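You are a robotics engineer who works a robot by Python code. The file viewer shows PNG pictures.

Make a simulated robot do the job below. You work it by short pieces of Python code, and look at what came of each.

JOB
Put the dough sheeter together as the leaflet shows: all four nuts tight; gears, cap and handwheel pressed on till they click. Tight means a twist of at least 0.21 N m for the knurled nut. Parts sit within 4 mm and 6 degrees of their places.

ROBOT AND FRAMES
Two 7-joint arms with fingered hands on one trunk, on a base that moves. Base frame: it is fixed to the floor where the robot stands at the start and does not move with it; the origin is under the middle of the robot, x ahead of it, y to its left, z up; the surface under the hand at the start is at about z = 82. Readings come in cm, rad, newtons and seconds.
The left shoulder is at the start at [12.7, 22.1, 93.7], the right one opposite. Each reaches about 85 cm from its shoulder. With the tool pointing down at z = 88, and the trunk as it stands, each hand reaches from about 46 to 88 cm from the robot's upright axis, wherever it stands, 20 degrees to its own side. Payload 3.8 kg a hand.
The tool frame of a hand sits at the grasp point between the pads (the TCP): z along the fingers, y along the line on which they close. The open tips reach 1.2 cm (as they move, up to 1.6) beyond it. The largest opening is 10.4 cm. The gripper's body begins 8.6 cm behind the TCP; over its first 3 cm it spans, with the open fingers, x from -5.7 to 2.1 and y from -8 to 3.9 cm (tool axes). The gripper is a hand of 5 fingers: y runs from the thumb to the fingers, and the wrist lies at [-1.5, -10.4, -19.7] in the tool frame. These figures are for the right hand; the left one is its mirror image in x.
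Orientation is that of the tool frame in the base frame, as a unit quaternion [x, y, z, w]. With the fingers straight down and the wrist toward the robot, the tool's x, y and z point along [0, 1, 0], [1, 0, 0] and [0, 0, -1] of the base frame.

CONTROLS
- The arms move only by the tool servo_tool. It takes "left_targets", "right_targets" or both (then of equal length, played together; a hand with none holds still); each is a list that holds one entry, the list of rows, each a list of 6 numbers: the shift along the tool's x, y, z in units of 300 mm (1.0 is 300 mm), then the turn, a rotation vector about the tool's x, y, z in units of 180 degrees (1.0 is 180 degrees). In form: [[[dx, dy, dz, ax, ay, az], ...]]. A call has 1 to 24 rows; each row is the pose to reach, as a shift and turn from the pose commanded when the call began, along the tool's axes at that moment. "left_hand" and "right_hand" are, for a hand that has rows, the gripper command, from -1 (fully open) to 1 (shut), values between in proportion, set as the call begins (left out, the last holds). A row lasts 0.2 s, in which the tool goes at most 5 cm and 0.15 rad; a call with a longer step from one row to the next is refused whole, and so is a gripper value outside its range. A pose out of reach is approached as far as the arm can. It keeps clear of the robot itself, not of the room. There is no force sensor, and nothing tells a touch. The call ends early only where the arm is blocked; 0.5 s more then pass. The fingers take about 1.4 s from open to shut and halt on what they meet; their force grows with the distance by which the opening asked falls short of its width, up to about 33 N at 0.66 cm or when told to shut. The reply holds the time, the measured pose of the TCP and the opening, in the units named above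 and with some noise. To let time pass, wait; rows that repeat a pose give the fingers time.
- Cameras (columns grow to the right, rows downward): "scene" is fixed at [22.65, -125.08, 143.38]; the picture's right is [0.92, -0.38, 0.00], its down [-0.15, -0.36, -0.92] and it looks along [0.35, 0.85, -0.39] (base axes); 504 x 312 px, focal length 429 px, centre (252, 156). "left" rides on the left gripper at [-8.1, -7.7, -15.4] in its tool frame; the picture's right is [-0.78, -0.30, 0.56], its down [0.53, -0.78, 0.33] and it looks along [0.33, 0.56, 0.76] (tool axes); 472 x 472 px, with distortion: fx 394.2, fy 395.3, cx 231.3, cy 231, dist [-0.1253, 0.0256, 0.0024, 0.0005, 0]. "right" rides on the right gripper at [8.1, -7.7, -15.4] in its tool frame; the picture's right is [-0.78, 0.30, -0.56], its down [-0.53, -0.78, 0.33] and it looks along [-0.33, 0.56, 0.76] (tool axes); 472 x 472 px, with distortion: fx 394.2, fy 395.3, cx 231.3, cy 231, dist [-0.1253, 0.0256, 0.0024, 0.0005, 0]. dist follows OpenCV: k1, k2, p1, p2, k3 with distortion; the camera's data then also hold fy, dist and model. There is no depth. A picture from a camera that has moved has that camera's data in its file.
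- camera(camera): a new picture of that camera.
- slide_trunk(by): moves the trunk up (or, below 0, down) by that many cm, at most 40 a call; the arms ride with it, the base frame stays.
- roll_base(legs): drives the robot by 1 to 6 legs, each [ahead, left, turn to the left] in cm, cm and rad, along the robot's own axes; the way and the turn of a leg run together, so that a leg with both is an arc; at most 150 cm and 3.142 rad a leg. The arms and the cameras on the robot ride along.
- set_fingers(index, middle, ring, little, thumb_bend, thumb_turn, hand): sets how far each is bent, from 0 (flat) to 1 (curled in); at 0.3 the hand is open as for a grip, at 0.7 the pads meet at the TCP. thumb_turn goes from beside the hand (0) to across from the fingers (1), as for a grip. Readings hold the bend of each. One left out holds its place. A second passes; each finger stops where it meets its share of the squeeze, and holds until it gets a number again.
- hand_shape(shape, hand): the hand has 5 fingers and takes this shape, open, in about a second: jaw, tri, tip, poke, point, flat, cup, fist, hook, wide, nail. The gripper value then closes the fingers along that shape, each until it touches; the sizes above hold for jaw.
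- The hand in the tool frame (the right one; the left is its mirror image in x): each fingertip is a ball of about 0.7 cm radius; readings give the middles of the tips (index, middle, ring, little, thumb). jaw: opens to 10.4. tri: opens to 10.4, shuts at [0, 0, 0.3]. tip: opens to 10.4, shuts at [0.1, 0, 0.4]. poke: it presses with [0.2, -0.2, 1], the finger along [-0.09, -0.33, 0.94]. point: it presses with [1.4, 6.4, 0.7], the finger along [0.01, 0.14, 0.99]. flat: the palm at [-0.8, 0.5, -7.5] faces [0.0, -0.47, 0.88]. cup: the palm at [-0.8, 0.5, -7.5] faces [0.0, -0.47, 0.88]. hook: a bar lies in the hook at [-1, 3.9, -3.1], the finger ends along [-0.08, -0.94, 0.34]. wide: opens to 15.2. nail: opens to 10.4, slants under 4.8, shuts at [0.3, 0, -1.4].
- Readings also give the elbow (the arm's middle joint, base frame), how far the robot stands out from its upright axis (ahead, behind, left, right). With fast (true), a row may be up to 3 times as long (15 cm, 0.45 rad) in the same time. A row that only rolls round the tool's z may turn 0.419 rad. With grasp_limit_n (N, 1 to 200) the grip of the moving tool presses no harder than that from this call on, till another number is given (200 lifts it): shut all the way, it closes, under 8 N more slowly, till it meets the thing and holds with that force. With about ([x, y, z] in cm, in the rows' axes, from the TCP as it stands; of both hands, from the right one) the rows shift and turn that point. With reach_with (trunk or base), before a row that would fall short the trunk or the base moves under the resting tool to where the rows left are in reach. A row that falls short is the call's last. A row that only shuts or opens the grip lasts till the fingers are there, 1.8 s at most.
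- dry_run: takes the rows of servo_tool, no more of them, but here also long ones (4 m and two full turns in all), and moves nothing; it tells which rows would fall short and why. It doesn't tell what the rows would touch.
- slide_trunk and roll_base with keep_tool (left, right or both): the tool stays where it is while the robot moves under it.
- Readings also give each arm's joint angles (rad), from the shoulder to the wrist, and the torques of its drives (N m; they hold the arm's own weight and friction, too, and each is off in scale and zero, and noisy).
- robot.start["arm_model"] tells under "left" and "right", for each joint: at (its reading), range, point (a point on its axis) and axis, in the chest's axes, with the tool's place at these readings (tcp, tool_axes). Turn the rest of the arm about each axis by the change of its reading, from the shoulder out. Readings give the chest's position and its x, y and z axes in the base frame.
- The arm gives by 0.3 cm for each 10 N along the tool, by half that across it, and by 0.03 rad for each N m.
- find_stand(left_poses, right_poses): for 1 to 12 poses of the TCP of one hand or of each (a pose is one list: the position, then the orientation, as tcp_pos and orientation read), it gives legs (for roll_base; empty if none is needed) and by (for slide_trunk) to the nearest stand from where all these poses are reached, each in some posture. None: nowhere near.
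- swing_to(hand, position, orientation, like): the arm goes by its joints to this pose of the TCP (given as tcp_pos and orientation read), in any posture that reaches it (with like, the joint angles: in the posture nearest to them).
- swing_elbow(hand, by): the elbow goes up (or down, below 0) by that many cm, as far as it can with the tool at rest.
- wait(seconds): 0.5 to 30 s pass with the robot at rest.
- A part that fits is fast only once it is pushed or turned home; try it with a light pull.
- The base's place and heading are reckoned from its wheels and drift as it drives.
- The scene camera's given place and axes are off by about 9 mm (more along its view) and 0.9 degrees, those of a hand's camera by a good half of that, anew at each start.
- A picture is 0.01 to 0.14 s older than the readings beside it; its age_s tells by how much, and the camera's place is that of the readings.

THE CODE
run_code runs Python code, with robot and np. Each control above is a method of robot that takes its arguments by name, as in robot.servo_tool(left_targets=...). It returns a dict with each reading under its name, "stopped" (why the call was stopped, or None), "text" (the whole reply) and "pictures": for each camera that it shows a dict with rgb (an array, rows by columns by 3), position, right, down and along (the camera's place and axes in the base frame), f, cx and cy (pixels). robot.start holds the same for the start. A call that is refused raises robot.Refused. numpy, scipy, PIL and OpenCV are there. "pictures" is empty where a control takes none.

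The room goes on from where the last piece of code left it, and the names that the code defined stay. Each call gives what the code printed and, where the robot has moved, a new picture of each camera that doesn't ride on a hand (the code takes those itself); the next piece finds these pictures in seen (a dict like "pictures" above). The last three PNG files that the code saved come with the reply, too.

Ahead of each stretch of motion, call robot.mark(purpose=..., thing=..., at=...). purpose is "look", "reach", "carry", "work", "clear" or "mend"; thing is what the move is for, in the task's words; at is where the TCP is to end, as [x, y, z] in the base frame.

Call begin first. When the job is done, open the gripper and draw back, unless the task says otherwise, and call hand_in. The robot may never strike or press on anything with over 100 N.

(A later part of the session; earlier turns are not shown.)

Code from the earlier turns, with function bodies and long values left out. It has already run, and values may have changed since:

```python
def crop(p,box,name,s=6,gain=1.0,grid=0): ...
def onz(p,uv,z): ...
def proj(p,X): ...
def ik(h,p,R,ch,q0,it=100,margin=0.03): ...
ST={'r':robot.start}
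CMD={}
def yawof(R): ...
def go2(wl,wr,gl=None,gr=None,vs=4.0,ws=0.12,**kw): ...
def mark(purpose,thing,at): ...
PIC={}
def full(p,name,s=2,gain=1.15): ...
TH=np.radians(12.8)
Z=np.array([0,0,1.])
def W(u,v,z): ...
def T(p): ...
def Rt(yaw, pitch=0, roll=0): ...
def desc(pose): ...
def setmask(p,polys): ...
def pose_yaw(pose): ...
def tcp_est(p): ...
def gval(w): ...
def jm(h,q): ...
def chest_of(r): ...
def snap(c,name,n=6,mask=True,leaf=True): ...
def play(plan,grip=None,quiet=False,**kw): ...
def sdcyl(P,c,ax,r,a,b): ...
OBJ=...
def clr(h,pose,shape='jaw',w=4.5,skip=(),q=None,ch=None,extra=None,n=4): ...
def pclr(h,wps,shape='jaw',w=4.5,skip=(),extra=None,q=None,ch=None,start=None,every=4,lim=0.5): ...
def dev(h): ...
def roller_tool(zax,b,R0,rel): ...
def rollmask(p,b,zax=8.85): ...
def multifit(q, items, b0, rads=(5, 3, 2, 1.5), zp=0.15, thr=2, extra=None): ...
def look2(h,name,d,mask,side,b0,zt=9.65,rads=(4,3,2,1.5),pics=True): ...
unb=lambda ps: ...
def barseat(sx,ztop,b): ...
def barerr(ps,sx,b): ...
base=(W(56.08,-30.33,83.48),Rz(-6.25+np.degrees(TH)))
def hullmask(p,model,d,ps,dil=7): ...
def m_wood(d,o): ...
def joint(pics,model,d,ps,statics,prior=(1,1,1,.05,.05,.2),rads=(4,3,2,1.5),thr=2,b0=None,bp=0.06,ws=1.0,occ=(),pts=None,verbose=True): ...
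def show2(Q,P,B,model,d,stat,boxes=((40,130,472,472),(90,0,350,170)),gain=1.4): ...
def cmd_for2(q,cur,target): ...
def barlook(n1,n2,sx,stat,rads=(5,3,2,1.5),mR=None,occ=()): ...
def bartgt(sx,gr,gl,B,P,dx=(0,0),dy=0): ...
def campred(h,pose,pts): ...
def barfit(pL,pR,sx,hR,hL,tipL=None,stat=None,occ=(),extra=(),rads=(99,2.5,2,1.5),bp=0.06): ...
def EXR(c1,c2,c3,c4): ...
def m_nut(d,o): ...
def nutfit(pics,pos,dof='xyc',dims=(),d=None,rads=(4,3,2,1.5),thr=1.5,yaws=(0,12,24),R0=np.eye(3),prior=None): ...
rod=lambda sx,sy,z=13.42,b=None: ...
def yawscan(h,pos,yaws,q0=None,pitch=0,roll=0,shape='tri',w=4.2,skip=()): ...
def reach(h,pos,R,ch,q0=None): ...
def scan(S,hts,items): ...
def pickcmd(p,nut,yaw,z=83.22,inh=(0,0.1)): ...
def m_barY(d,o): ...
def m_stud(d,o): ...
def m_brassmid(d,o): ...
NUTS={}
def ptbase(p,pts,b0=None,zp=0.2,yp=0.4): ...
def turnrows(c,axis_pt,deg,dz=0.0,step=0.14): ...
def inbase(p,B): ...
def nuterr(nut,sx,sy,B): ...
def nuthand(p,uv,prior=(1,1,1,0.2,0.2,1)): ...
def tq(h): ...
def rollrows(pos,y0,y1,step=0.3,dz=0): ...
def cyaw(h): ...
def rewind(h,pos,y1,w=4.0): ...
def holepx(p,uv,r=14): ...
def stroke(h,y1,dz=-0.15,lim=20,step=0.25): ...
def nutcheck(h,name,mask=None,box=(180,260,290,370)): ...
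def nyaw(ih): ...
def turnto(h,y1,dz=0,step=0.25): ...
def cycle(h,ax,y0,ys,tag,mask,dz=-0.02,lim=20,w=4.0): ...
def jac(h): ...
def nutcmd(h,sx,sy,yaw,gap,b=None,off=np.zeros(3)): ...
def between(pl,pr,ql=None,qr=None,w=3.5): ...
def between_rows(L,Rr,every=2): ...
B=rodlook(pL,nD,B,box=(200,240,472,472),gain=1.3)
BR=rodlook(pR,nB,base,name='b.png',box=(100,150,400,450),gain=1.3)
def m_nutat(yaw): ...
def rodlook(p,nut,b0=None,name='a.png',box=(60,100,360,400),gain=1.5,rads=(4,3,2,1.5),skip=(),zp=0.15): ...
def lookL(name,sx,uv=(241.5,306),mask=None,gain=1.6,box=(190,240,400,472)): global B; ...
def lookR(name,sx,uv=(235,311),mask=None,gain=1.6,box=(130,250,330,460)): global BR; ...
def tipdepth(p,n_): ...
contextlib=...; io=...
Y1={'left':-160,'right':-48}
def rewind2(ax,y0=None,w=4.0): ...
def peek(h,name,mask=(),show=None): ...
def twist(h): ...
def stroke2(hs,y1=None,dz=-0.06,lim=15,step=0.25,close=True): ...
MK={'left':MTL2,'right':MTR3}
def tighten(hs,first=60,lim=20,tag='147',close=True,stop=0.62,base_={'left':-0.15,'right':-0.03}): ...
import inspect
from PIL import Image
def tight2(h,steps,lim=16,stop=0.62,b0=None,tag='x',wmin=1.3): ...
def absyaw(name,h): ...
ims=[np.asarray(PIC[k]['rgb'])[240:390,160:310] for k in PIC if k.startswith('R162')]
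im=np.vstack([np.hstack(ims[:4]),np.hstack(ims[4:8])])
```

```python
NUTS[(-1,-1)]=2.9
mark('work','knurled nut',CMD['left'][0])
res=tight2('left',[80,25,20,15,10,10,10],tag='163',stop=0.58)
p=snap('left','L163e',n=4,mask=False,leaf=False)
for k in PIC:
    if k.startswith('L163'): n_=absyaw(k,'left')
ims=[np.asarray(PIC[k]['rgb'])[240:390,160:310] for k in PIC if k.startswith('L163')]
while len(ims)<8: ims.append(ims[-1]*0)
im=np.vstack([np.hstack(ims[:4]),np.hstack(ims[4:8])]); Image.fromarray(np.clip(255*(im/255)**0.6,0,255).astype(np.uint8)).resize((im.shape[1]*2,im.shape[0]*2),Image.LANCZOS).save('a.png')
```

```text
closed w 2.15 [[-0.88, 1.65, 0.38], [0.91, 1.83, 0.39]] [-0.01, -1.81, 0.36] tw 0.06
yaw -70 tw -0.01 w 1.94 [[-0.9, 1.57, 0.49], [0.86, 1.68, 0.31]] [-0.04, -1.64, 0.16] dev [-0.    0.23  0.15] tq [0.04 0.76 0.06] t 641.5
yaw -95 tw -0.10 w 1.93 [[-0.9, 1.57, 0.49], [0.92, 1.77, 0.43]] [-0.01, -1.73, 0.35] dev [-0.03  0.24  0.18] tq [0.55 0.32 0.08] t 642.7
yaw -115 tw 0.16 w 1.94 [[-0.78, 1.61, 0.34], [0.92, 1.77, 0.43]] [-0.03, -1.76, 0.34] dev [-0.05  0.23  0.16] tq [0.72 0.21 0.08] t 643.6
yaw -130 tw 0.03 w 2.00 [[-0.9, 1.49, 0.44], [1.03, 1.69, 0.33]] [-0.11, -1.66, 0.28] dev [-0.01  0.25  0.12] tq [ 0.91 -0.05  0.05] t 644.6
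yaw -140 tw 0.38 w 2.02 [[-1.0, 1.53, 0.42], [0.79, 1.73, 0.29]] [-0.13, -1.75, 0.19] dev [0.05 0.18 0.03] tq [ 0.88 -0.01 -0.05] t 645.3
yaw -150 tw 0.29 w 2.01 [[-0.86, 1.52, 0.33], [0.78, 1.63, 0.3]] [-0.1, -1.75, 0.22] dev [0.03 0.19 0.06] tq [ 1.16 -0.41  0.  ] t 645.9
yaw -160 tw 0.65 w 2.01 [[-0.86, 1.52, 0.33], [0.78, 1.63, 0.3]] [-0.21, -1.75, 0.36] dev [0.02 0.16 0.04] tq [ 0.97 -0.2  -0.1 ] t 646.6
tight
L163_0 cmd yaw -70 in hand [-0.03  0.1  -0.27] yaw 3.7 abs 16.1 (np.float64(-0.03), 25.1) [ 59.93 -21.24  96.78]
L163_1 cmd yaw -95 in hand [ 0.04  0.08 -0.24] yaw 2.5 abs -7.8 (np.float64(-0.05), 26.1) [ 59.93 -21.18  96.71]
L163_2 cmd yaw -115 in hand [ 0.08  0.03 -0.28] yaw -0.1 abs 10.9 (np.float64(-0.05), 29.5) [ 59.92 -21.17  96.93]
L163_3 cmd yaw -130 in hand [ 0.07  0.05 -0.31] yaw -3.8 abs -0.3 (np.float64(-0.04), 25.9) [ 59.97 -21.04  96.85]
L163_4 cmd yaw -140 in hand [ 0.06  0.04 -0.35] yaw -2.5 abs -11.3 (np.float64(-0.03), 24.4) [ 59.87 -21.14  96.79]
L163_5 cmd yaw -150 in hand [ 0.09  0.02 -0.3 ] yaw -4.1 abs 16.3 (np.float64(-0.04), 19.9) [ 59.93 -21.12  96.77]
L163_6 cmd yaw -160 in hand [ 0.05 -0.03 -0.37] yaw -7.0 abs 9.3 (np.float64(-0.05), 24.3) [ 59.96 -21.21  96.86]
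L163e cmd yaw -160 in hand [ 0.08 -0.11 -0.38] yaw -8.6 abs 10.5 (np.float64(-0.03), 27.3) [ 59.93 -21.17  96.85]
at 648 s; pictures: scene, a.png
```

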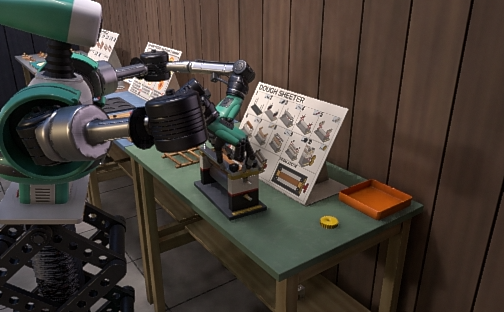

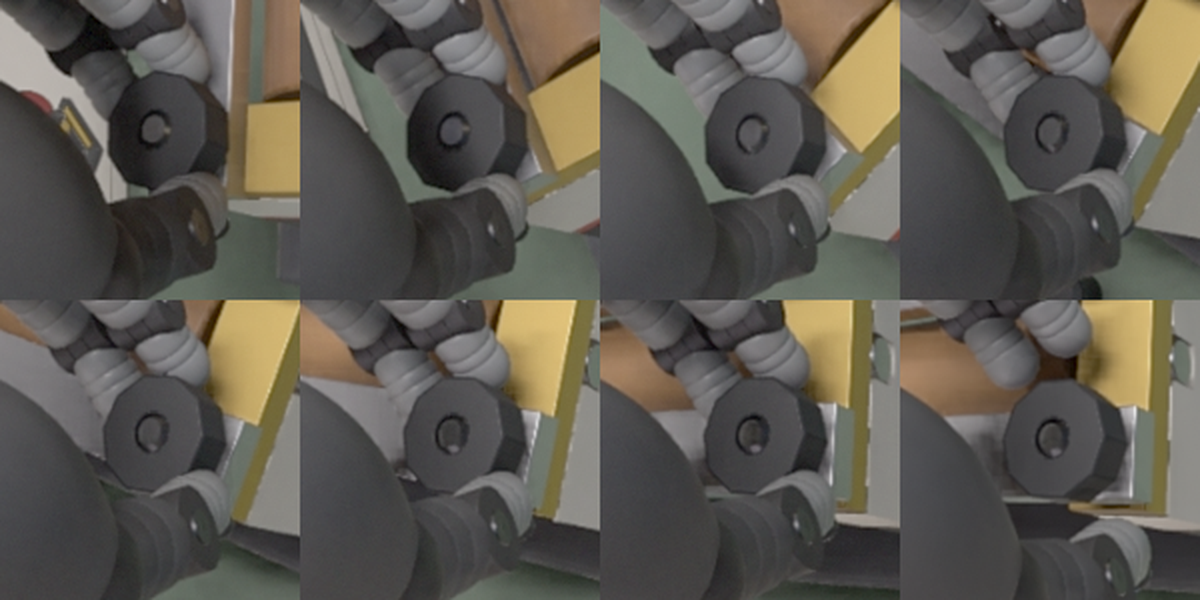

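```python
play({'left':rollrows(CMD['left'][0],-160,-115,0.33)},quiet=True)
res=tight2('left',[16,10,8],lim=18,tag='164',stop=0.72)
p=snap('left','L164e',n=4,mask=False,leaf=False)
for k in PIC:
    if k.startswith('L164'): n_=absyaw(k,'left')
ims=[np.asarray(PIC[k]['rgb'])[240:390,160:310] for k in PIC if k.startswith('L164')]
while len(ims)<4: ims.append(ims[-1]*0)
im=np.hstack(ims[:4]); Image.fromarray(np.clip(255*(im/255)**0.6,0,255).astype(np.uint8)).resize((im.shape[1]*2,im.shape[0]*2),Image.LANCZOS).save('a.png')
```

```text
closed w 1.9 [[-0.91, 1.58, 0.41], [1.01, 1.56, 0.34]] [-0.05, -1.88, 0.27] tw 0.04
yaw -131 tw 0.20 w 1.84 [[-0.87, 1.55, 0.43], [0.87, 1.45, 0.31]] [-0.43, -1.84, 0.29] dev [ 0.14 -0.03  0.11] tq [ 1.3   0.03 -0.06] t 652.4
yaw -141 tw 0.66 w 1.81 [[-0.9, 1.71, 0.38], [0.88, 1.38, 0.33]] [-0.1, -1.84, 0.32] dev [ 0.19 -0.05  0.15] tq [ 1.13 -0.77  0.  ] t 653.1
yaw -149 tw 0.57 w 1.76 [[-1.0, 1.73, 0.39], [0.88, 1.38, 0.33]] [-0.28, -1.69, 0.24] dev [0.18 0.   0.12] tq [ 1.52 -1.1   0.  ] t 653.6
end
L164_0 cmd yaw -131 in hand [-0.1  -0.04 -0.34] yaw -15.6 abs 10.6 (np.float64(-0.04), 30.5) [ 59.94 -21.09  96.85]
L164_1 cmd yaw -141 in hand [-0.21 -0.05 -0.36] yaw 11.5 abs 9.9 (np.float64(-0.04), 28.3) [ 59.96 -21.08  96.79]
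L164_2 cmd yaw -149 in hand [-0.25  0.05 -0.27] yaw 4.0 abs 9.2 (np.float64(-0.03), 26.2) [ 59.9  -21.15  96.84]
L164e cmd yaw -149 in hand [0.16 0.12 0.15] yaw 2.1 abs 10.7 (np.float64(-0.09), 22.8) [ 59.94 -21.37  96.49]
at 655 s; pictures: scene, a.png
```

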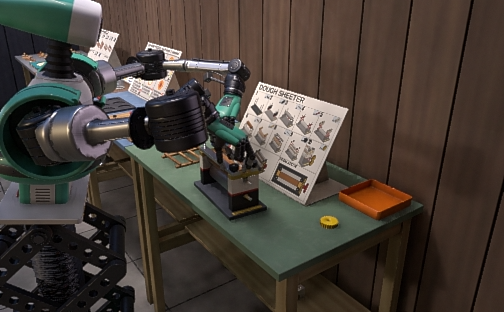

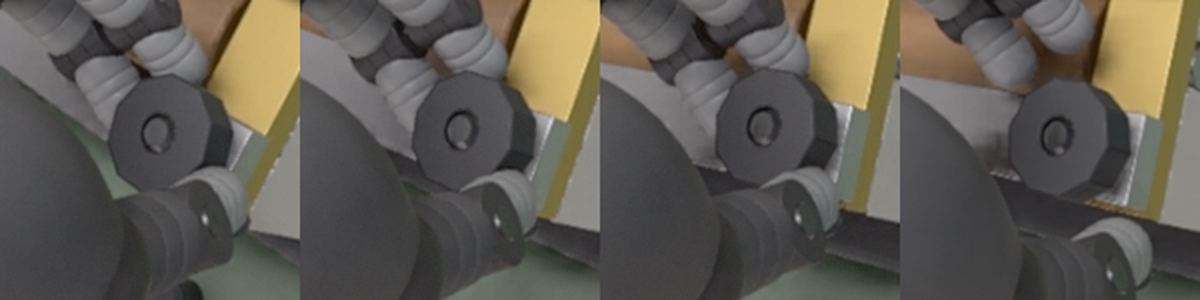

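```python
NUTS[(1,1)]=10.5
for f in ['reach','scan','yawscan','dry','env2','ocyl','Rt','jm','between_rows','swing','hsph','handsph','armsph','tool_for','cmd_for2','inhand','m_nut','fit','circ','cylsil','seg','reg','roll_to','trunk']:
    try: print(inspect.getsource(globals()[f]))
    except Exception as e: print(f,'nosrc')
print(OBJ.keys()); print(list(PIC.keys())[-80:])
```

```text
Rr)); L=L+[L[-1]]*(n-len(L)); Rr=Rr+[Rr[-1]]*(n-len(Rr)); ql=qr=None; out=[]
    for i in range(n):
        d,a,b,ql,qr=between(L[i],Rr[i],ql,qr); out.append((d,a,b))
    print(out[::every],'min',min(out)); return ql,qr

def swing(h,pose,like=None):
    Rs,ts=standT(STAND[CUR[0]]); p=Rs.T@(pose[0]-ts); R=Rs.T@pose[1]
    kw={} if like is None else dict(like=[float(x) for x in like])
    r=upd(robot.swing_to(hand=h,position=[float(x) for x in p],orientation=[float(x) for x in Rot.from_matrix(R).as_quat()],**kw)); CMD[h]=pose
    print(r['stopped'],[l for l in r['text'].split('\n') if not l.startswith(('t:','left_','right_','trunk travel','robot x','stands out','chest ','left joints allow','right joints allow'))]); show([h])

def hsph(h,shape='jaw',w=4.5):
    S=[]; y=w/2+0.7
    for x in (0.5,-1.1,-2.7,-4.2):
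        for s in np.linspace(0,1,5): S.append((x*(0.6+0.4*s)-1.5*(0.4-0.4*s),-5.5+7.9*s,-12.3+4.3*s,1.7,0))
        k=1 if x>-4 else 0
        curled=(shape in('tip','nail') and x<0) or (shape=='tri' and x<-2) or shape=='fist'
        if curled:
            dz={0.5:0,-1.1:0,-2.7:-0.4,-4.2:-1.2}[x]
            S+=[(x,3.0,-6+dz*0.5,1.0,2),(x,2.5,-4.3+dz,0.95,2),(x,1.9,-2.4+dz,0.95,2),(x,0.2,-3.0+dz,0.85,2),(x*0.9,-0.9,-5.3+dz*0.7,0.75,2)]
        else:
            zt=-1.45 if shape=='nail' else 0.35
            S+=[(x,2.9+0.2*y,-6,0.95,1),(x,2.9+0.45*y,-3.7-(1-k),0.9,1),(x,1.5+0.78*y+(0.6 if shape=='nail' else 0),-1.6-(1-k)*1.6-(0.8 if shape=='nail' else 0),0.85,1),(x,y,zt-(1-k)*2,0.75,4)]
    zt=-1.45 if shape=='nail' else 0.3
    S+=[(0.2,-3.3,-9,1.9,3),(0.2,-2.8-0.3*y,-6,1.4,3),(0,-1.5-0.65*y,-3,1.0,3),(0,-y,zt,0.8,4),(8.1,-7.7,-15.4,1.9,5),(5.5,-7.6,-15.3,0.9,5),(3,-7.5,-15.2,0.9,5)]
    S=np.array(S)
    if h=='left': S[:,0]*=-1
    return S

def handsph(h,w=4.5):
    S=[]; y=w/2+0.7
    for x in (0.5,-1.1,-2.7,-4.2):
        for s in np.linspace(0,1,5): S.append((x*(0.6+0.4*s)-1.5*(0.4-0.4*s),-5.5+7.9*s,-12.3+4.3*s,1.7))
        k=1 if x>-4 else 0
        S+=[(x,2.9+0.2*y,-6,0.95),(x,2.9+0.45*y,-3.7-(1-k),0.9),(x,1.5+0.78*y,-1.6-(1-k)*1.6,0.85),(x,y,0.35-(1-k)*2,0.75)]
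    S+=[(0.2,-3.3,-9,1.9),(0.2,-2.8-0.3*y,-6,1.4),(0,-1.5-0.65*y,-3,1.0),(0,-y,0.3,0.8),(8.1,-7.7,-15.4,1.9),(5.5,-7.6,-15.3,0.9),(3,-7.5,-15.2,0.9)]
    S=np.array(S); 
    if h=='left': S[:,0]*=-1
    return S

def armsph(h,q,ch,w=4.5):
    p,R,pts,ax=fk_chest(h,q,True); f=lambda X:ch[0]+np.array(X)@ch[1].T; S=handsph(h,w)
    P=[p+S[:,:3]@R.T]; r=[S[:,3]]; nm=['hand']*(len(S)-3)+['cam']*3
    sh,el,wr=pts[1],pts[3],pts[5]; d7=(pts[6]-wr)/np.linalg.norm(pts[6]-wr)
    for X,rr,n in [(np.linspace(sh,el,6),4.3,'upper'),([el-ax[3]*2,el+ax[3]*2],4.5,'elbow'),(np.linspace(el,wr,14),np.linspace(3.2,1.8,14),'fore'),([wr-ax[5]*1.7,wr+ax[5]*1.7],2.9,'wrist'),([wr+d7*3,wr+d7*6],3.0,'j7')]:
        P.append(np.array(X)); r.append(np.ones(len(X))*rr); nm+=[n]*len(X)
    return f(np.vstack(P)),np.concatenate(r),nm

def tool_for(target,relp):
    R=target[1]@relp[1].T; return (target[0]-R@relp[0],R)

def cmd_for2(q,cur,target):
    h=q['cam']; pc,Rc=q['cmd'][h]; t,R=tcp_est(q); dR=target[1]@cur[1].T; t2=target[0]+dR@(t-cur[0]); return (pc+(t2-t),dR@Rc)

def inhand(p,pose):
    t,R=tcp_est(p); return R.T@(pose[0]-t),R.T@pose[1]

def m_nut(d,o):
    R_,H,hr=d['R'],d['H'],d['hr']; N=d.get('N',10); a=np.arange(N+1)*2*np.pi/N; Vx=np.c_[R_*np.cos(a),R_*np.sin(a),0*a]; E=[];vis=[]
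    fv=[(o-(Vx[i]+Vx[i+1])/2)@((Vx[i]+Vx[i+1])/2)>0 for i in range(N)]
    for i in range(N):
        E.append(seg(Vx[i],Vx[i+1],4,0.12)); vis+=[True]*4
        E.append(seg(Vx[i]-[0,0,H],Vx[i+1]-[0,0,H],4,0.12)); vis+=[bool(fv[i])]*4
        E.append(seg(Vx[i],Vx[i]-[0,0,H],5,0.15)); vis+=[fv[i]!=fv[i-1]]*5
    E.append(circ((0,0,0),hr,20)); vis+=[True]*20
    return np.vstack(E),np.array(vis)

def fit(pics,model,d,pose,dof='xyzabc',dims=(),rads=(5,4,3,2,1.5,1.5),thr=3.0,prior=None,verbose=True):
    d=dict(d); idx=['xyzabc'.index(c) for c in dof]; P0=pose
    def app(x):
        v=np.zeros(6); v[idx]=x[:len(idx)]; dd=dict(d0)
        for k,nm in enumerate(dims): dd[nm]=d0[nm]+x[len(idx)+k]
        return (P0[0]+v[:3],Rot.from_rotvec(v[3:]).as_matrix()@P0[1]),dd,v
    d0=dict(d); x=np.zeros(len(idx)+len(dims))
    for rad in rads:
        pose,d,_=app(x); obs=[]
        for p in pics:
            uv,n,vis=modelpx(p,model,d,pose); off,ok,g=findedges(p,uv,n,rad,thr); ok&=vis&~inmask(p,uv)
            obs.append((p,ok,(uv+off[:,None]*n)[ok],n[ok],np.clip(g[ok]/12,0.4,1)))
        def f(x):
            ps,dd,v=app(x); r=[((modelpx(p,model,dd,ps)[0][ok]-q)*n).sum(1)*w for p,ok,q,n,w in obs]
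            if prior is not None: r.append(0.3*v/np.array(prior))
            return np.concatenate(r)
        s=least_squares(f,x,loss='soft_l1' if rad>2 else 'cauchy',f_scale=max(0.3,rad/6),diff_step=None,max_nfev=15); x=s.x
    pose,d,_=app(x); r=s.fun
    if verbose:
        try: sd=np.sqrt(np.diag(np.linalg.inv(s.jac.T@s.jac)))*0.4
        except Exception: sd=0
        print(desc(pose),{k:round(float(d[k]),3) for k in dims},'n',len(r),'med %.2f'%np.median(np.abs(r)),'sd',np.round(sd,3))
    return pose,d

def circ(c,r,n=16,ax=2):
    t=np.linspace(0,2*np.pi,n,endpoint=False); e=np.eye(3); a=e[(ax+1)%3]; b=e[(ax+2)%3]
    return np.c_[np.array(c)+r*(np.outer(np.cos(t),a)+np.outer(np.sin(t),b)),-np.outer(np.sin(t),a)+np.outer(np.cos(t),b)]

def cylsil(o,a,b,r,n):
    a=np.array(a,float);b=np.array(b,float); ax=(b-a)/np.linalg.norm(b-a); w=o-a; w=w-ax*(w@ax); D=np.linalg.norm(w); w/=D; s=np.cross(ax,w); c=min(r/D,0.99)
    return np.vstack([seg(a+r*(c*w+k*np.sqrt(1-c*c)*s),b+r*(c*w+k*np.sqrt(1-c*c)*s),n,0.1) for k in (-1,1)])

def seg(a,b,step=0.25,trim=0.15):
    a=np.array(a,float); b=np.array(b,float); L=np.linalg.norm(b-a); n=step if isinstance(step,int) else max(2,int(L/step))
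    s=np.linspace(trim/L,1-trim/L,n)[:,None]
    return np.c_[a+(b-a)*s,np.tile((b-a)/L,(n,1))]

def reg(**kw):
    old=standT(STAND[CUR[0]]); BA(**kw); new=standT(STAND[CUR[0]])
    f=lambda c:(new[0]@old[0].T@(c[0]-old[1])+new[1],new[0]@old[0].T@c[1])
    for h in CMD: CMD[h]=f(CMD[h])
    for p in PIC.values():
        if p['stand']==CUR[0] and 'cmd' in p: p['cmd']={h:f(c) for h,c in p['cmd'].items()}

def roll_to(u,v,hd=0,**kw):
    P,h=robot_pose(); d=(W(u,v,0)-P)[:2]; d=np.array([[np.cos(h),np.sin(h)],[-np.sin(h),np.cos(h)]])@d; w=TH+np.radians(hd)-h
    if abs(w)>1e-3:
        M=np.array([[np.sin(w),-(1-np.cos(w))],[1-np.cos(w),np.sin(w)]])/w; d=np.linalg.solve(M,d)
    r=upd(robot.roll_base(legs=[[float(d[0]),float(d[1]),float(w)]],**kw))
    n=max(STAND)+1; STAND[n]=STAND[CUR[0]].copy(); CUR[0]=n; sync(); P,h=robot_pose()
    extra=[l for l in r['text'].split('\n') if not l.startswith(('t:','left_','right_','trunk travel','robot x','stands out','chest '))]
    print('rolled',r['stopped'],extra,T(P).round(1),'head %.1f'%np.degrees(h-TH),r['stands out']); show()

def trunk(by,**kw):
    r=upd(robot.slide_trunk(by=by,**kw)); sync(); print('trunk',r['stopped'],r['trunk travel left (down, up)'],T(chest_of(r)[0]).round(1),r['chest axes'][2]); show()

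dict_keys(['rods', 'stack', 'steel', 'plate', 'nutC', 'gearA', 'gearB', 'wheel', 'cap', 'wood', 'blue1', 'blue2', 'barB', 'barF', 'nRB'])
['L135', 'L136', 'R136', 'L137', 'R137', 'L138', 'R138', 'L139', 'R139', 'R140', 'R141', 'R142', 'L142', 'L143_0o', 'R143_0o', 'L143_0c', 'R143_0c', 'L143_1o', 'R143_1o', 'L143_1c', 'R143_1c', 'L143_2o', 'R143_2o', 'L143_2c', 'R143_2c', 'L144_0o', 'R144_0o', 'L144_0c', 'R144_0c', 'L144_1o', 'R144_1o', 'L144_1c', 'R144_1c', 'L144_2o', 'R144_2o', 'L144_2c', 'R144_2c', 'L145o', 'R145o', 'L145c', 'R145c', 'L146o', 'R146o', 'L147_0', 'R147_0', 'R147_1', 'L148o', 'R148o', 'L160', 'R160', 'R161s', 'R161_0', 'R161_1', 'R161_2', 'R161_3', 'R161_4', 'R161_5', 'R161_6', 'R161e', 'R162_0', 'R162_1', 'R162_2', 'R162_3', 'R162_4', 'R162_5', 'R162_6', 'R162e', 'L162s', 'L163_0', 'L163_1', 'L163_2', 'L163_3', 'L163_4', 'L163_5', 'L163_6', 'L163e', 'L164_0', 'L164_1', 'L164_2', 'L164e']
at 655 s; pictures: none, as the robot has not moved
```

```python
nc=W(93,-2.3,83.3)
for k,p in PIC.items():
    try:
        uv=np.array(proj(p,nc)).ravel(); H_,W_=p['rgb'].shape[:2]; d=(nc-np.array(p['position']))
        if 10<uv[0]<W_-10 and 10<uv[1]<H_-10 and d@np.array(p['along'])>0 and np.linalg.norm(d)<50: print(k,uv.round(0),round(np.linalg.norm(d)),T(p['position']).round(0))
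    except Exception as e: pass
```

```text
L4 [147.  77.] 48 [ 53. -18. 105.]
R9 [ 25. 285.] 45 [ 90. -42. 104.]
L15 [230.  36.] 41 [ 58.  -4. 105.]
L17 [212.  18.] 39 [ 58.  -4. 102.]
at 655 s; pictures: none, as the robot has not moved
```

```python
full(PIC['L15'],'a.png',2,1.4); full(PIC['R9'],'b.png',2,1.4)
pos=W(93,-2.3,83.25)
q0=np.array(ST['r']['left_joint angles'])
q=q0
for y in (-120,-90,-70):
    q,e=ik('left',W(75,5,96),Rt(y),chest_of(ST['r']),q)
print(q.round(2),e)
for z in (83.25,90,100):
    print('z',z); yawscan('left',W(93,-2.3,z),[-75,-60,-50,-40,-30,-20,0],q0=q,skip=('nutC','table'))
print(T(np.array(ST['r']['chest position'])),ST['r']['trunk travel left (down, up)'])
```

```text
[ 1.85  1.42 -1.66  1.53  2.05 -1.15 -0.84] 1.1081875625194134e-05
z 83.25
-75 e 0.236 jm 0.30 [ 1.54  0.6  -1.63  0.33  2.35 -1.17 -1.41] [(0.4, 'gearB', 'tip'), (1.6, 'wall', 'palm'), (7.2, 'leaflet', 'cam')]
-60 e 0.122 jm 0.30 [ 1.55  0.59 -1.66  0.33  2.32 -1.03 -1.17] [(0.7, 'gearB', 'tip'), (1.5, 'wall', 'palm'), (4.3, 'leaflet', 'cam')]
-50 e 0.042 jm 0.30 [ 1.56  0.58 -1.69  0.33  2.27 -0.94 -0.99] [(1.0, 'gearB', 'tip'), (1.5, 'wall', 'palm'), (2.4, 'leaflet', 'cam')]
-40 e 0.000 jm 0.47 [ 1.6   0.64 -1.78  0.5   2.19 -0.8  -0.7 ] [(0.5, 'leaflet', 'cam'), (1.4, 'gearB', 'tip'), (1.8, 'wall', 'palm')]
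-30 e 0.000 jm 0.64 [ 1.67  0.72 -1.93  0.7   2.05 -0.66 -0.33] [(-0.7, 'leaflet', 'cam'), (1.9, 'gearB', 'tip'), (2.1, 'wall', 'palm')]
-20 e 0.000 jm 0.48 [ 1.75  0.73 -2.09  0.81  1.91 -0.59  0.05] [(-0.1, 'leaflet', 'cam'), (2.4, 'gearB', 'tip'), (2.6, 'wall', 'palm')]
0 e 0.000 jm 0.21 [ 1.88  0.65 -2.36  0.91  1.66 -0.59  0.77] [(0.9, 'leaflet', 'wrist'), (1.9, 'wedge', 'cam'), (2.6, 'gearB', 'curled')]
z 90
-75 e 0.200 jm 0.30 [ 1.66  0.6  -1.63  0.33  2.3  -1.26 -1.34] [(1.6, 'wall', 'palm'), (5.7, 'gearB', 'tip'), (7.0, 'leaflet', 'cam')]
-60 e 0.084 jm 0.30 [ 1.67  0.6  -1.69  0.33  2.28 -1.13 -1.1 ] [(1.5, 'wall', 'palm'), (4.4, 'leaflet', 'cam'), (5.8, 'gearB', 'tip')]
-50 e 0.000 jm 0.23 [ 1.68  0.55 -1.72  0.27  2.24 -1.06 -0.95] [(1.5, 'wall', 'palm'), (2.7, 'leaflet', 'cam'), (5.9, 'gearB', 'tip')]
-40 e 0.000 jm 0.60 [ 1.75  0.72 -1.84  0.64  2.12 -0.87 -0.58] [(1.0, 'leaflet', 'cam'), (1.8, 'wall', 'palm'), (6.0, 'gearB', 'tip')]
-30 e 0.000 jm 0.60 [ 1.82  0.77 -1.96  0.8   2.   -0.76 -0.24] [(-0.3, 'leaflet', 'cam'), (2.1, 'wall', 'palm'), (6.2, 'gearB', 'tip')]
-20 e 0.000 jm 0.47 [ 1.9   0.77 -2.09  0.9   1.86 -0.7   0.1 ] [(-1.0, 'leaflet', 'cam'), (2.6, 'wall', 'palm'), (5.0, 'wedge', 'cam')]
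0 e 0.000 jm 0.27 [ 2.    0.7  -2.3   0.98  1.63 -0.72  0.73] [(-1.4, 'leaflet', 'cam'), (2.9, 'wall', 'finger'), (2.9, 'wedge', 'cam')]
z 100
-75 e 0.203 jm 0.30 [ 1.83  0.6  -1.61  0.33  2.21 -1.39 -1.24] [(1.6, 'wall', 'palm'), (5.2, 'leaflet', 'palm'), (11.9, 'wedge', 'finger')]
-60 e 0.090 jm 0.30 [ 1.84  0.59 -1.68  0.33  2.19 -1.27 -1.01] [(1.5, 'wall', 'palm'), (5.6, 'leaflet', 'palm'), (12.6, 'wedge', 'tip')]
-50 e 0.005 jm 0.16 [ 1.85  0.51 -1.71  0.19  2.16 -1.23 -0.89] [(1.5, 'wall', 'palm'), (5.5, 'leaflet', 'thumb'), (12.5, 'wedge', 'cam')]
-40 e 0.039 jm 0.00 [ 1.84  0.41 -1.74  0.03  2.14 -1.22 -0.77] [(1.8, 'wall', 'palm'), (4.9, 'leaflet', 'thumb'), (10.9, 'wedge', 'cam')]
-30 e 0.083 jm 0.00 [ 1.84  0.39 -1.8   0.03  2.09 -1.18 -0.57] [(2.1, 'wall', 'palm'), (4.3, 'leaflet', 'thumb'), (9.3, 'wedge', 'cam')]
-20 e 0.117 jm 0.00 [ 1.85  0.36 -1.86  0.03  2.03 -1.15 -0.36] [(2.6, 'wall', 'palm'), (3.8, 'leaflet', 'thumb'), (7.8, 'wedge', 'cam')]
0 e 0.151 jm 0.00 [ 1.86  0.3  -2.    0.03  1.91 -1.15  0.1 ] [(2.9, 'leaflet', 'thumb'), (2.9, 'wall', 'finger'), (6.1, 'wedge', 'cam')]
[ 14.06875407 -15.21501426 114.2       ] [-21.8, 23.9]
at 655 s; pictures: a.png, b.png
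```

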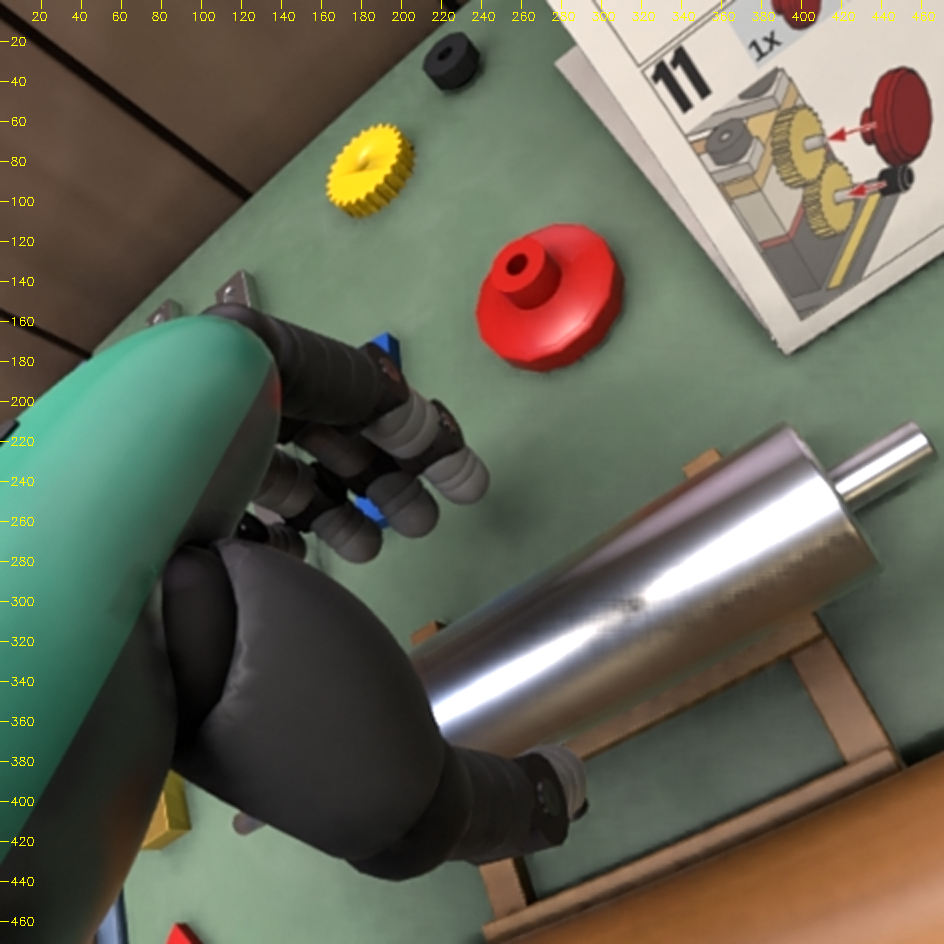

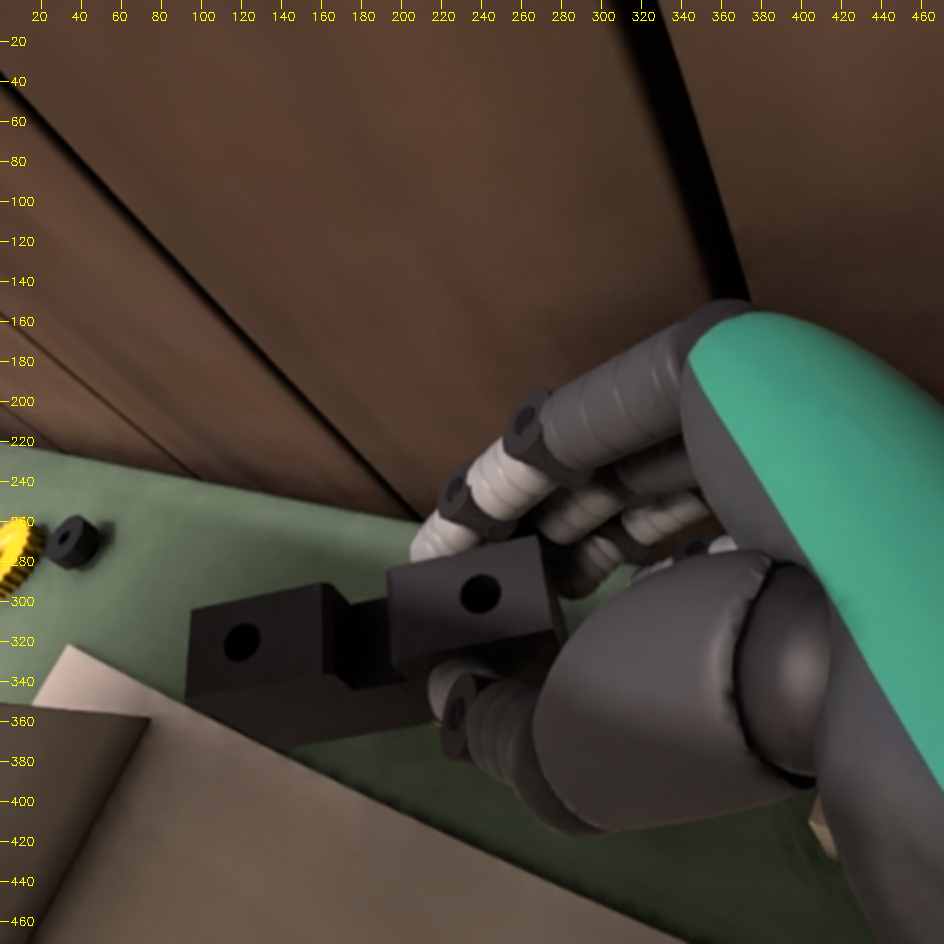

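```python
print(desc(B),desc(BR),desc(base))
def shaft(zs,y,b=None): b=b or base; return b[0]+b[1]@np.array([0,y,zs])
OBJ['nRF']=(lambda c:(lambda P:sdcyl(P,c,Z,1.4,-1.5,0)))(W(52.2,-39.5,96.85))
OBJ['nLB']=(lambda c:(lambda P:sdcyl(P,c,Z,1.4,-1.5,0)))(W(59.93,-21.15,96.85))
qr=np.array(ST['r']['right_joint angles']); print(qr)
ch=chest_of(ST['r'])
for tilt in (8,12,16,20):
    print('tilt',tilt)
    c,q,e=clr('right',(W(69,-58.6,83.3),Rt(-6,0,-tilt)),'tri',6.5,('gearA','table'),qr,None,None,3); print(' pick',c,q.round(2),'e %.3f jm %.2f'%(e,jm('right',q)))
    for zs in (4.0,8.85):
        q2=q
        for y in (-17,-11.9):
            for r_ in np.linspace(30,90-tilt,3): q2,e=ik('right',shaft(zs,y),Rt(-6.25,0,r_),ch,q2)
            c,q2,e=clr('right',(shaft(zs,y),Rt(-6.25,0,90-tilt)),'tri',5.0,('gearA',),q2,None,None,4); print('  ',zs,y,c,q2.round(2),'e %.3f jm %.2f'%(e,jm('right',q2)))
ql=np.array([1.6,0.64,-1.78,0.5,2.19,-0.8,-0.7])
for pt in (0,4,7):
    print('pitch',pt); yawscan('left',W(93,-2.3,83.25),[-55,-50,-45,-40],q0=ql,pitch=pt,w=4.5,skip=('nutC','table'))
```

```text
uvz [ 55.94 -30.4   83.46] yaw -6.72 zaxis [0. 0. 1.] uvz [ 55.98 -30.46  83.56] yaw -6.37 zaxis [0. 0. 1.] uvz [ 56.08 -30.33  83.48] yaw -6.25 zaxis [0. 0. 1.]
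[ 2.002  0.689 -1.749  2.185  1.122 -1.635  1.855]
tilt 8
 pick [(5.6, 'nRB', 'cam'), (5.7, 'barB', 'cam'), (5.9, 'stack', 'cam')] [ 1.76  0.64 -1.95  1.26  1.22 -0.71  0.58] e 0.000 jm 0.62
   4.0 -17 [(0.6, 'table', 'palm'), (3.3, 'steel', 'tip'), (4.4, 'plate', 'tip'), (5.1, 'wood', 'tip')] [ 0.68  1.02 -0.89  1.5   2.81 -0.81 -0.39] e 0.000 jm 0.05
   4.0 -11.9 [(0.1, 'stack', 'tip'), (0.6, 'table', 'palm'), (0.9, 'rods', 'tip'), (1.8, 'steel', 'curled')] [ 0.71  1.01 -0.98  1.62  2.83 -0.66 -0.42] e 0.000 jm 0.03
   8.85 -17 [(3.3, 'wood', 'tip'), (4.7, 'steel', 'tip'), (5.2, 'stack', 'tip'), (5.3, 'barB', 'tip')] [ 0.74  1.11 -0.9   1.62  2.82 -0.76 -0.3 ] e 0.000 jm 0.04
   8.85 -11.9 [(0.1, 'stack', 'tip'), (0.9, 'barB', 'tip'), (0.9, 'rods', 'tip'), (1.4, 'barF', 'tip')] [ 0.78  1.09 -0.99  1.73  2.82 -0.61 -0.31] e 0.000 jm 0.04
tilt 12
 pick [(4.8, 'barB', 'cam'), (4.8, 'nRB', 'cam'), (4.9, 'stack', 'cam')] [ 1.76  0.62 -1.96  1.28  1.13 -0.75  0.64] e 0.000 jm 0.60
   4.0 -17 [(1.1, 'table', 'curled'), (3.3, 'steel', 'tip'), (4.5, 'plate', 'tip'), (5.1, 'wood', 'tip')] [ 0.78  1.08 -1.02  1.54  2.83 -0.75 -0.42] e 0.000 jm 0.03
   4.0 -11.9 [(0.1, 'stack', 'tip'), (0.8, 'rods', 'tip'), (1.1, 'table', 'curled'), (1.8, 'steel', 'curled')] [ 0.8   1.06 -1.08  1.66  2.83 -0.61 -0.42] e 0.000 jm 0.03
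   8.85 -17 [(3.3, 'wood', 'tip'), (4.8, 'steel', 'tip'), (5.2, 'stack', 'tip'), (5.3, 'barB', 'tip')] [ 0.86  1.16 -1.03  1.65  2.83 -0.72 -0.31] e 0.000 jm 0.03
   8.85 -11.9 [(0.1, 'stack', 'tip'), (0.8, 'rods', 'tip'), (1.0, 'barB', 'tip'), (1.4, 'barF', 'tip')] [ 0.9   1.14 -1.11  1.76  2.82 -0.57 -0.3 ] e 0.000 jm 0.04
tilt 16
 pick [(4.0, 'barB', 'cam'), (4.0, 'stack', 'cam'), (4.2, 'nRB', 'cam')] [ 1.77  0.6  -1.98  1.3   1.05 -0.79  0.69] e 0.000 jm 0.59
   4.0 -17 [(1.4, 'table', 'curled'), (3.3, 'steel', 'tip'), (4.6, 'plate', 'tip'), (5.1, 'wood', 'tip')] [ 0.87  1.12 -1.12  1.58  2.83 -0.7  -0.42] e 0.000 jm 0.03
   4.0 -11.9 [(0.1, 'stack', 'tip'), (0.8, 'rods', 'tip'), (1.4, 'table', 'curled'), (1.7, 'steel', 'curled')] [ 0.91  1.1  -1.2   1.69  2.83 -0.55 -0.42] e 0.000 jm 0.03
   8.85 -17 [(3.3, 'wood', 'tip'), (4.8, 'steel', 'tip'), (5.2, 'stack', 'tip'), (5.3, 'barB', 'tip')] [ 0.99  1.2  -1.18  1.68  2.83 -0.67 -0.32] e 0.000 jm 0.03
   8.85 -11.9 [(0.1, 'stack', 'tip'), (0.8, 'rods', 'tip'), (1.0, 'barB', 'tip'), (1.4, 'barF', 'tip')] [ 1.03  1.17 -1.24  1.79  2.8  -0.52 -0.29] e 0.000 jm 0.06
tilt 20
 pick [(3.3, 'stack', 'cam'), (3.4, 'barB', 'cam'), (3.6, 'nRB', 'cam')] [ 1.78  0.57 -2.    1.31  0.98 -0.83  0.73] e 0.000 jm 0.57
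   4.0 -17 [(1.7, 'table', 'curled'), (3.3, 'steel', 'tip'), (4.6, 'plate', 'tip'), (5.1, 'wood', 'tip')] [ 1.    1.16 -1.26  1.62  2.83 -0.65 -0.43] e 0.000 jm 0.03
   4.0 -11.9 [(0.1, 'stack', 'tip'), (0.8, 'rods', 'tip'), (1.7, 'steel', 'curled'), (1.7, 'table', 'curled')] [ 1.03  1.13 -1.32  1.73  2.81 -0.5  -0.4 ] e 0.000 jm 0.05
   8.85 -17 [(3.3, 'wood', 'tip'), (4.9, 'steel', 'tip'), (5.2, 'stack', 'tip'), (5.3, 'barB', 'tip')] [ 1.17  1.23 -1.36  1.71  2.83 -0.63 -0.32] e 0.000 jm 0.03
   8.85 -11.9 [(0.1, 'stack', 'tip'), (0.8, 'rods', 'tip'), (1.0, 'barB', 'tip'), (1.4, 'barF', 'tip')] [ 1.19  1.2  -1.41  1.82  2.79 -0.48 -0.27] e 0.000 jm 0.08
pitch 0
-55 e 0.084 jm 0.00 [ 1.53  0.43 -1.62  0.03  2.31 -1.08 -1.2 ] [(0.7, 'gearB', 'tip'), (1.5, 'wall', 'palm'), (3.3, 'leaflet', 'cam')]
-50 e 0.043 jm 0.03 [ 1.54  0.44 -1.62  0.07  2.27 -1.02 -1.1 ] [(0.9, 'gearB', 'tip'), (1.5, 'wall', 'palm'), (2.4, 'leaflet', 'cam')]
-45 e 0.000 jm 0.09 [ 1.54  0.46 -1.65  0.13  2.24 -0.96 -0.98] [(1.1, 'gearB', 'tip'), (1.4, 'leaflet', 'cam'), (1.6, 'wall', 'palm')]
-40 e 0.019 jm 0.00 [ 1.54  0.4  -1.66  0.03  2.24 -0.96 -0.92] [(0.5, 'leaflet', 'cam'), (1.4, 'gearB', 'tip'), (1.8, 'wall', 'palm')]
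pitch 4
-55 e 0.059 jm 0.03 [ 1.52  0.46 -1.57  0.07  2.34 -1.05 -1.25] [(0.8, 'gearB', 'tip'), (1.8, 'wall', 'palm'), (4.2, 'leaflet', 'cam')]
-50 e 0.003 jm 0.16 [ 1.53  0.52 -1.6   0.19  2.31 -0.96 -1.11] [(1.0, 'gearB', 'tip'), (1.9, 'wall', 'palm'), (3.1, 'leaflet', 'cam')]
-45 e 0.021 jm 0.00 [ 1.52  0.43 -1.6   0.03  2.31 -0.97 -1.08] [(1.2, 'gearB', 'tip'), (2.0, 'wall', 'palm'), (2.1, 'leaflet', 'cam')]
-40 e 0.050 jm 0.00 [ 1.53  0.42 -1.63  0.03  2.29 -0.94 -0.98] [(1.1, 'leaflet', 'cam'), (1.4, 'gearB', 'tip'), (2.2, 'wall', 'palm')]
pitch 7
-55 e 0.032 jm 0.27 [ 1.5   0.6  -1.56  0.31  2.35 -0.96 -1.2 ] [(0.8, 'gearB', 'tip'), (2.1, 'wall', 'palm'), (4.8, 'leaflet', 'cam')]
-50 e 0.000 jm 0.37 [ 1.51  0.64 -1.59  0.4   2.32 -0.87 -1.07] [(1.0, 'gearB', 'tip'), (2.2, 'wall', 'palm'), (3.7, 'leaflet', 'cam')]
-45 e 0.000 jm 0.56 [ 1.54  0.74 -1.66  0.6   2.25 -0.74 -0.88] [(1.2, 'gearB', 'tip'), (2.3, 'wall', 'palm'), (2.6, 'leaflet', 'cam')]
-40 e 0.000 jm 0.68 [ 1.57  0.79 -1.73  0.72  2.18 -0.64 -0.7 ] [(1.4, 'gearB', 'tip'), (1.5, 'leaflet', 'cam'), (2.5, 'wall', 'palm')]
at 655 s; pictures: none, as the robot has not moved
```

```python
pl,Rl=CMD['left']; pr,Rr=CMD['right']
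wl=[(pl+Z*3.5,Rl,2.5),(W(68,-8,101),Rt(-110)),(W(79,3,98),Rt(-70,3)),(W(87,3.5,92),Rt(-48,4))]
wl2=[(W(92.3,-1.5,87.5),Rt(-45,4),2.5)]
wr=[(pr+Z*3.5,Rr,2.5),(W(58,-50,100),Rt(-25,0,-4)),(W(66,-57.5,94),Rt(-6,0,-12))]
ql=pclr('left',wl+wl2,'tri',4.4,skip=('nLB',),every=3); qr=pclr('right',wr,'tri',6.5,skip=('nRF',),every=3)
```

```text
[ 59.8 -21.3  98.2] [(1.8, 'barB', 'tip'), (1.8, 'rods', 'tip'), (2.3, 'barF', 'tip')] e 0.000 jm 0.47
[ 61.6 -18.3 100.1] [(2.1, 'rods', 'tip'), (3.7, 'barB', 'tip'), (4.8, 'stack', 'tip')] e 0.000 jm 0.48
[ 64.4 -13.9 100.5] [(5.4, 'rods', 'tip'), (5.5, 'barB', 'tip'), (6.4, 'stack', 'tip')] e 0.000 jm 0.53
[ 67.1  -9.5 100.9] [(9.9, 'barB', 'tip'), (10.2, 'rods', 'finger'), (10.4, 'stack', 'tip')] e 0.000 jm 0.57
[ 70.4  -5.6 100.3] [(6.9, 'leaflet', 'curled'), (8.8, 'wedge', 'curled'), (14.3, 'barB', 'finger')] e 0.000 jm 0.64
[74.1 -1.9 99.3] [(3.5, 'leaflet', 'curled'), (9.2, 'wedge', 'finger'), (13.7, 'wheel', 'tip')] e 0.000 jm 0.69
[77.8  1.8 98.3] [(3.6, 'leaflet', 'finger'), (11.3, 'wedge', 'finger'), (12.7, 'wheel', 'tip')] e 0.000 jm 0.73
[81.7  3.2 96. ] [(4.4, 'leaflet', 'finger'), (10.6, 'wheel', 'tip'), (12.0, 'blue1', 'tip')] e 0.000 jm 0.76
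[85.7  3.4 93. ] [(6.6, 'leaflet', 'palm'), (8.7, 'wheel', 'tip'), (9.0, 'blue1', 'tip')] e 0.000 jm 0.80
[89.6  1.  89.8] [(5.3, 'nutC', 'tip'), (5.3, 'wall', 'palm'), (5.5, 'gearB', 'tip')] e 0.000 jm 0.77
[92.3 -1.5 87.5] [(2.7, 'wall', 'palm'), (3.1, 'leaflet', 'cam'), (3.1, 'nutC', 'tip')] e 0.000 jm 0.67
q [ 1.65  0.8  -1.7   0.71  2.14 -0.82 -0.74]
[ 52.1 -39.4  98.3] [(1.1, 'nRB', 'tip'), (2.0, 'rods', 'tip'), (2.2, 'barB', 'tip')] e 0.000 jm 0.34
[ 53.8 -42.5 100.1] [(2.3, 'rods', 'tip'), (3.4, 'nRB', 'tip'), (3.6, 'barF', 'tip')] e 0.000 jm 0.40
[ 56.3 -47.  100. ] [(5.1, 'rods', 'tip'), (5.3, 'barF', 'tip'), (5.5, 'nRB', 'tip')] e 0.000 jm 0.49
[ 59.1 -51.1  99.1] [(7.6, 'wood', 'tip'), (7.8, 'nRB', 'tip'), (8.4, 'barB', 'tip')] e 0.000 jm 0.63
[ 62.6 -54.3  96.6] [(10.0, 'wood', 'tip'), (10.7, 'nRB', 'thumb'), (11.2, 'barB', 'thumb')] e 0.000 jm 0.79
[ 66.  -57.5  94. ] [(9.5, 'gearA', 'tip'), (9.5, 'nRB', 'cam'), (9.9, 'rods', 'cam')] e 0.000 jm 0.77
q [ 1.89  0.77 -1.8   1.52  1.17 -1.    0.58]
at 655 s; pictures: none, as the robot has not moved
```

```python
mark('reach','last knurled nut (left hand), gear (right hand)',W(93,-2.3,83.3))
go2(wl,wr,gl=gval(4.4),vs=4.0,ws=0.13)
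pl=snap('left','L170',mask=True); pr=snap('right','R170',mask=True)
full(pl,'a.png',2,1.3); full(pr,'b.png',2,1.3)
```

```text
left uvz [86.9   3.55 92.1 ] d [-0.1   0.05  0.1 ] drot [-0.1  0.1 -0. ] yaw -48.0 z [ 0.04 -0.05 -1.  ] w 4.21 q [ 1.78  1.12 -1.74  1.12  2.06 -0.87 -0.66] elb [ 48.  22. 114.] t 659.2
right uvz [ 65.95 -57.45  93.91] d [-0.05  0.05 -0.09] drot [-0.1 -0.  -0.2] yaw -6.2 z [-0.02 -0.21 -0.98] w 3.99 q [ 1.9   0.77 -1.81  1.53  1.17 -1.    0.6 ] elb [ 24. -63. 117.] t 659.2
L170 leaf pts 0
R170 leaf pts 0
at 659 s; pictures: scene, a.png, b.png
```

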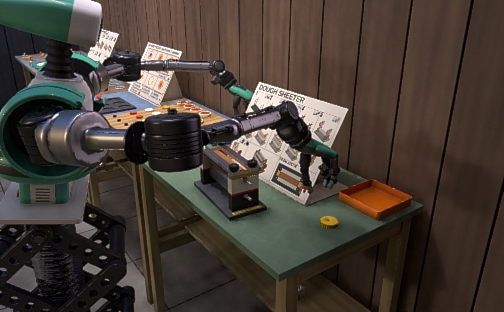

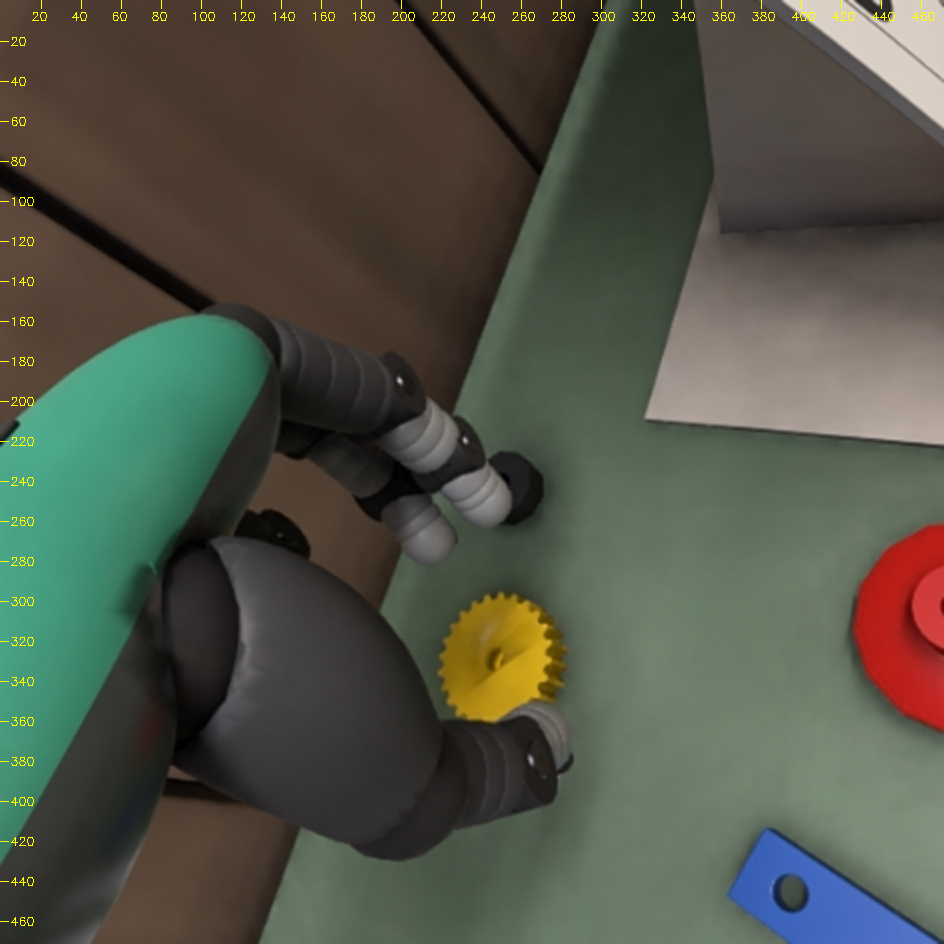

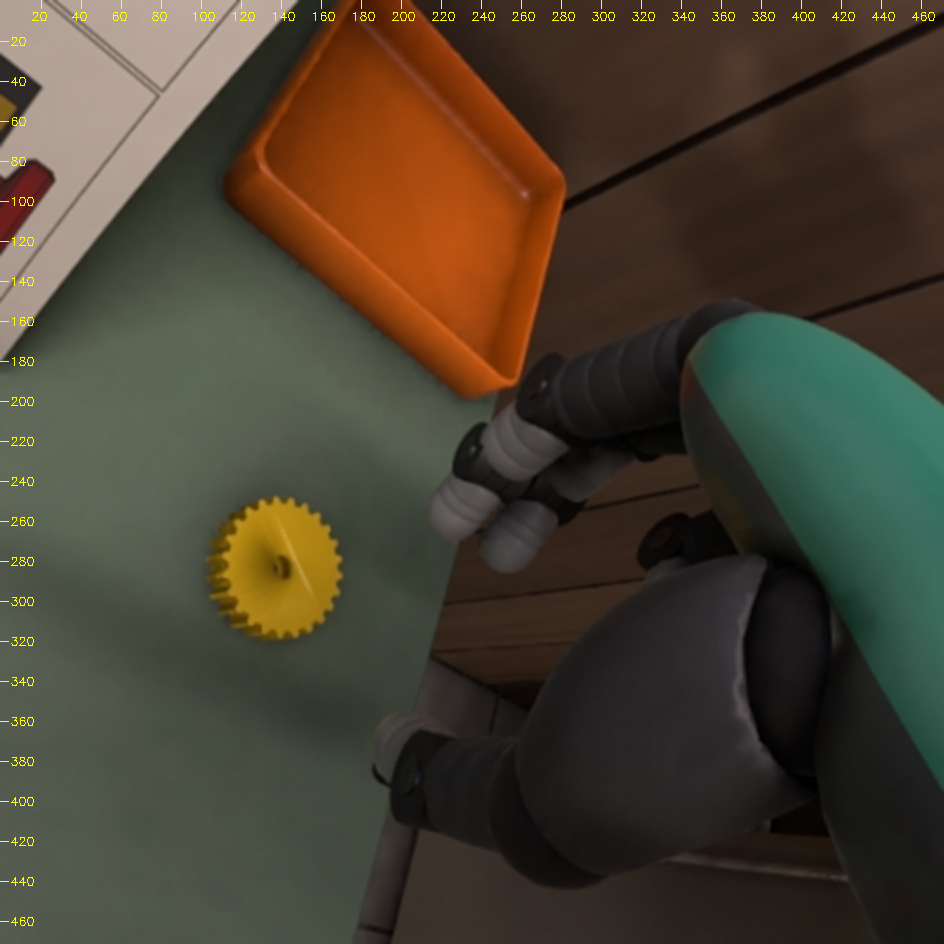

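```python
pr=snap('right','R170',n=16,mask=True,leaf=False); pl=snap('left','L170',n=16,mask=True,leaf=False)
crop(pr,(95,238,180,328),'a.png',11,1.5,grid=5); crop(pl,(210,288,295,370),'b.png',11,1.5,grid=5)
print(T(onz(pl,(253,241),83.4)),T(onz(pl,(247,328),83.2)),T(onz(pr,(141,283),83.2)))
```

```text
[94.62925277 -2.39063751 83.4       ] [92.76413476  4.03006769 83.2       ] [ 69.23458734 -58.72057726  83.2       ]
at 659 s; pictures: a.png, b.png
```

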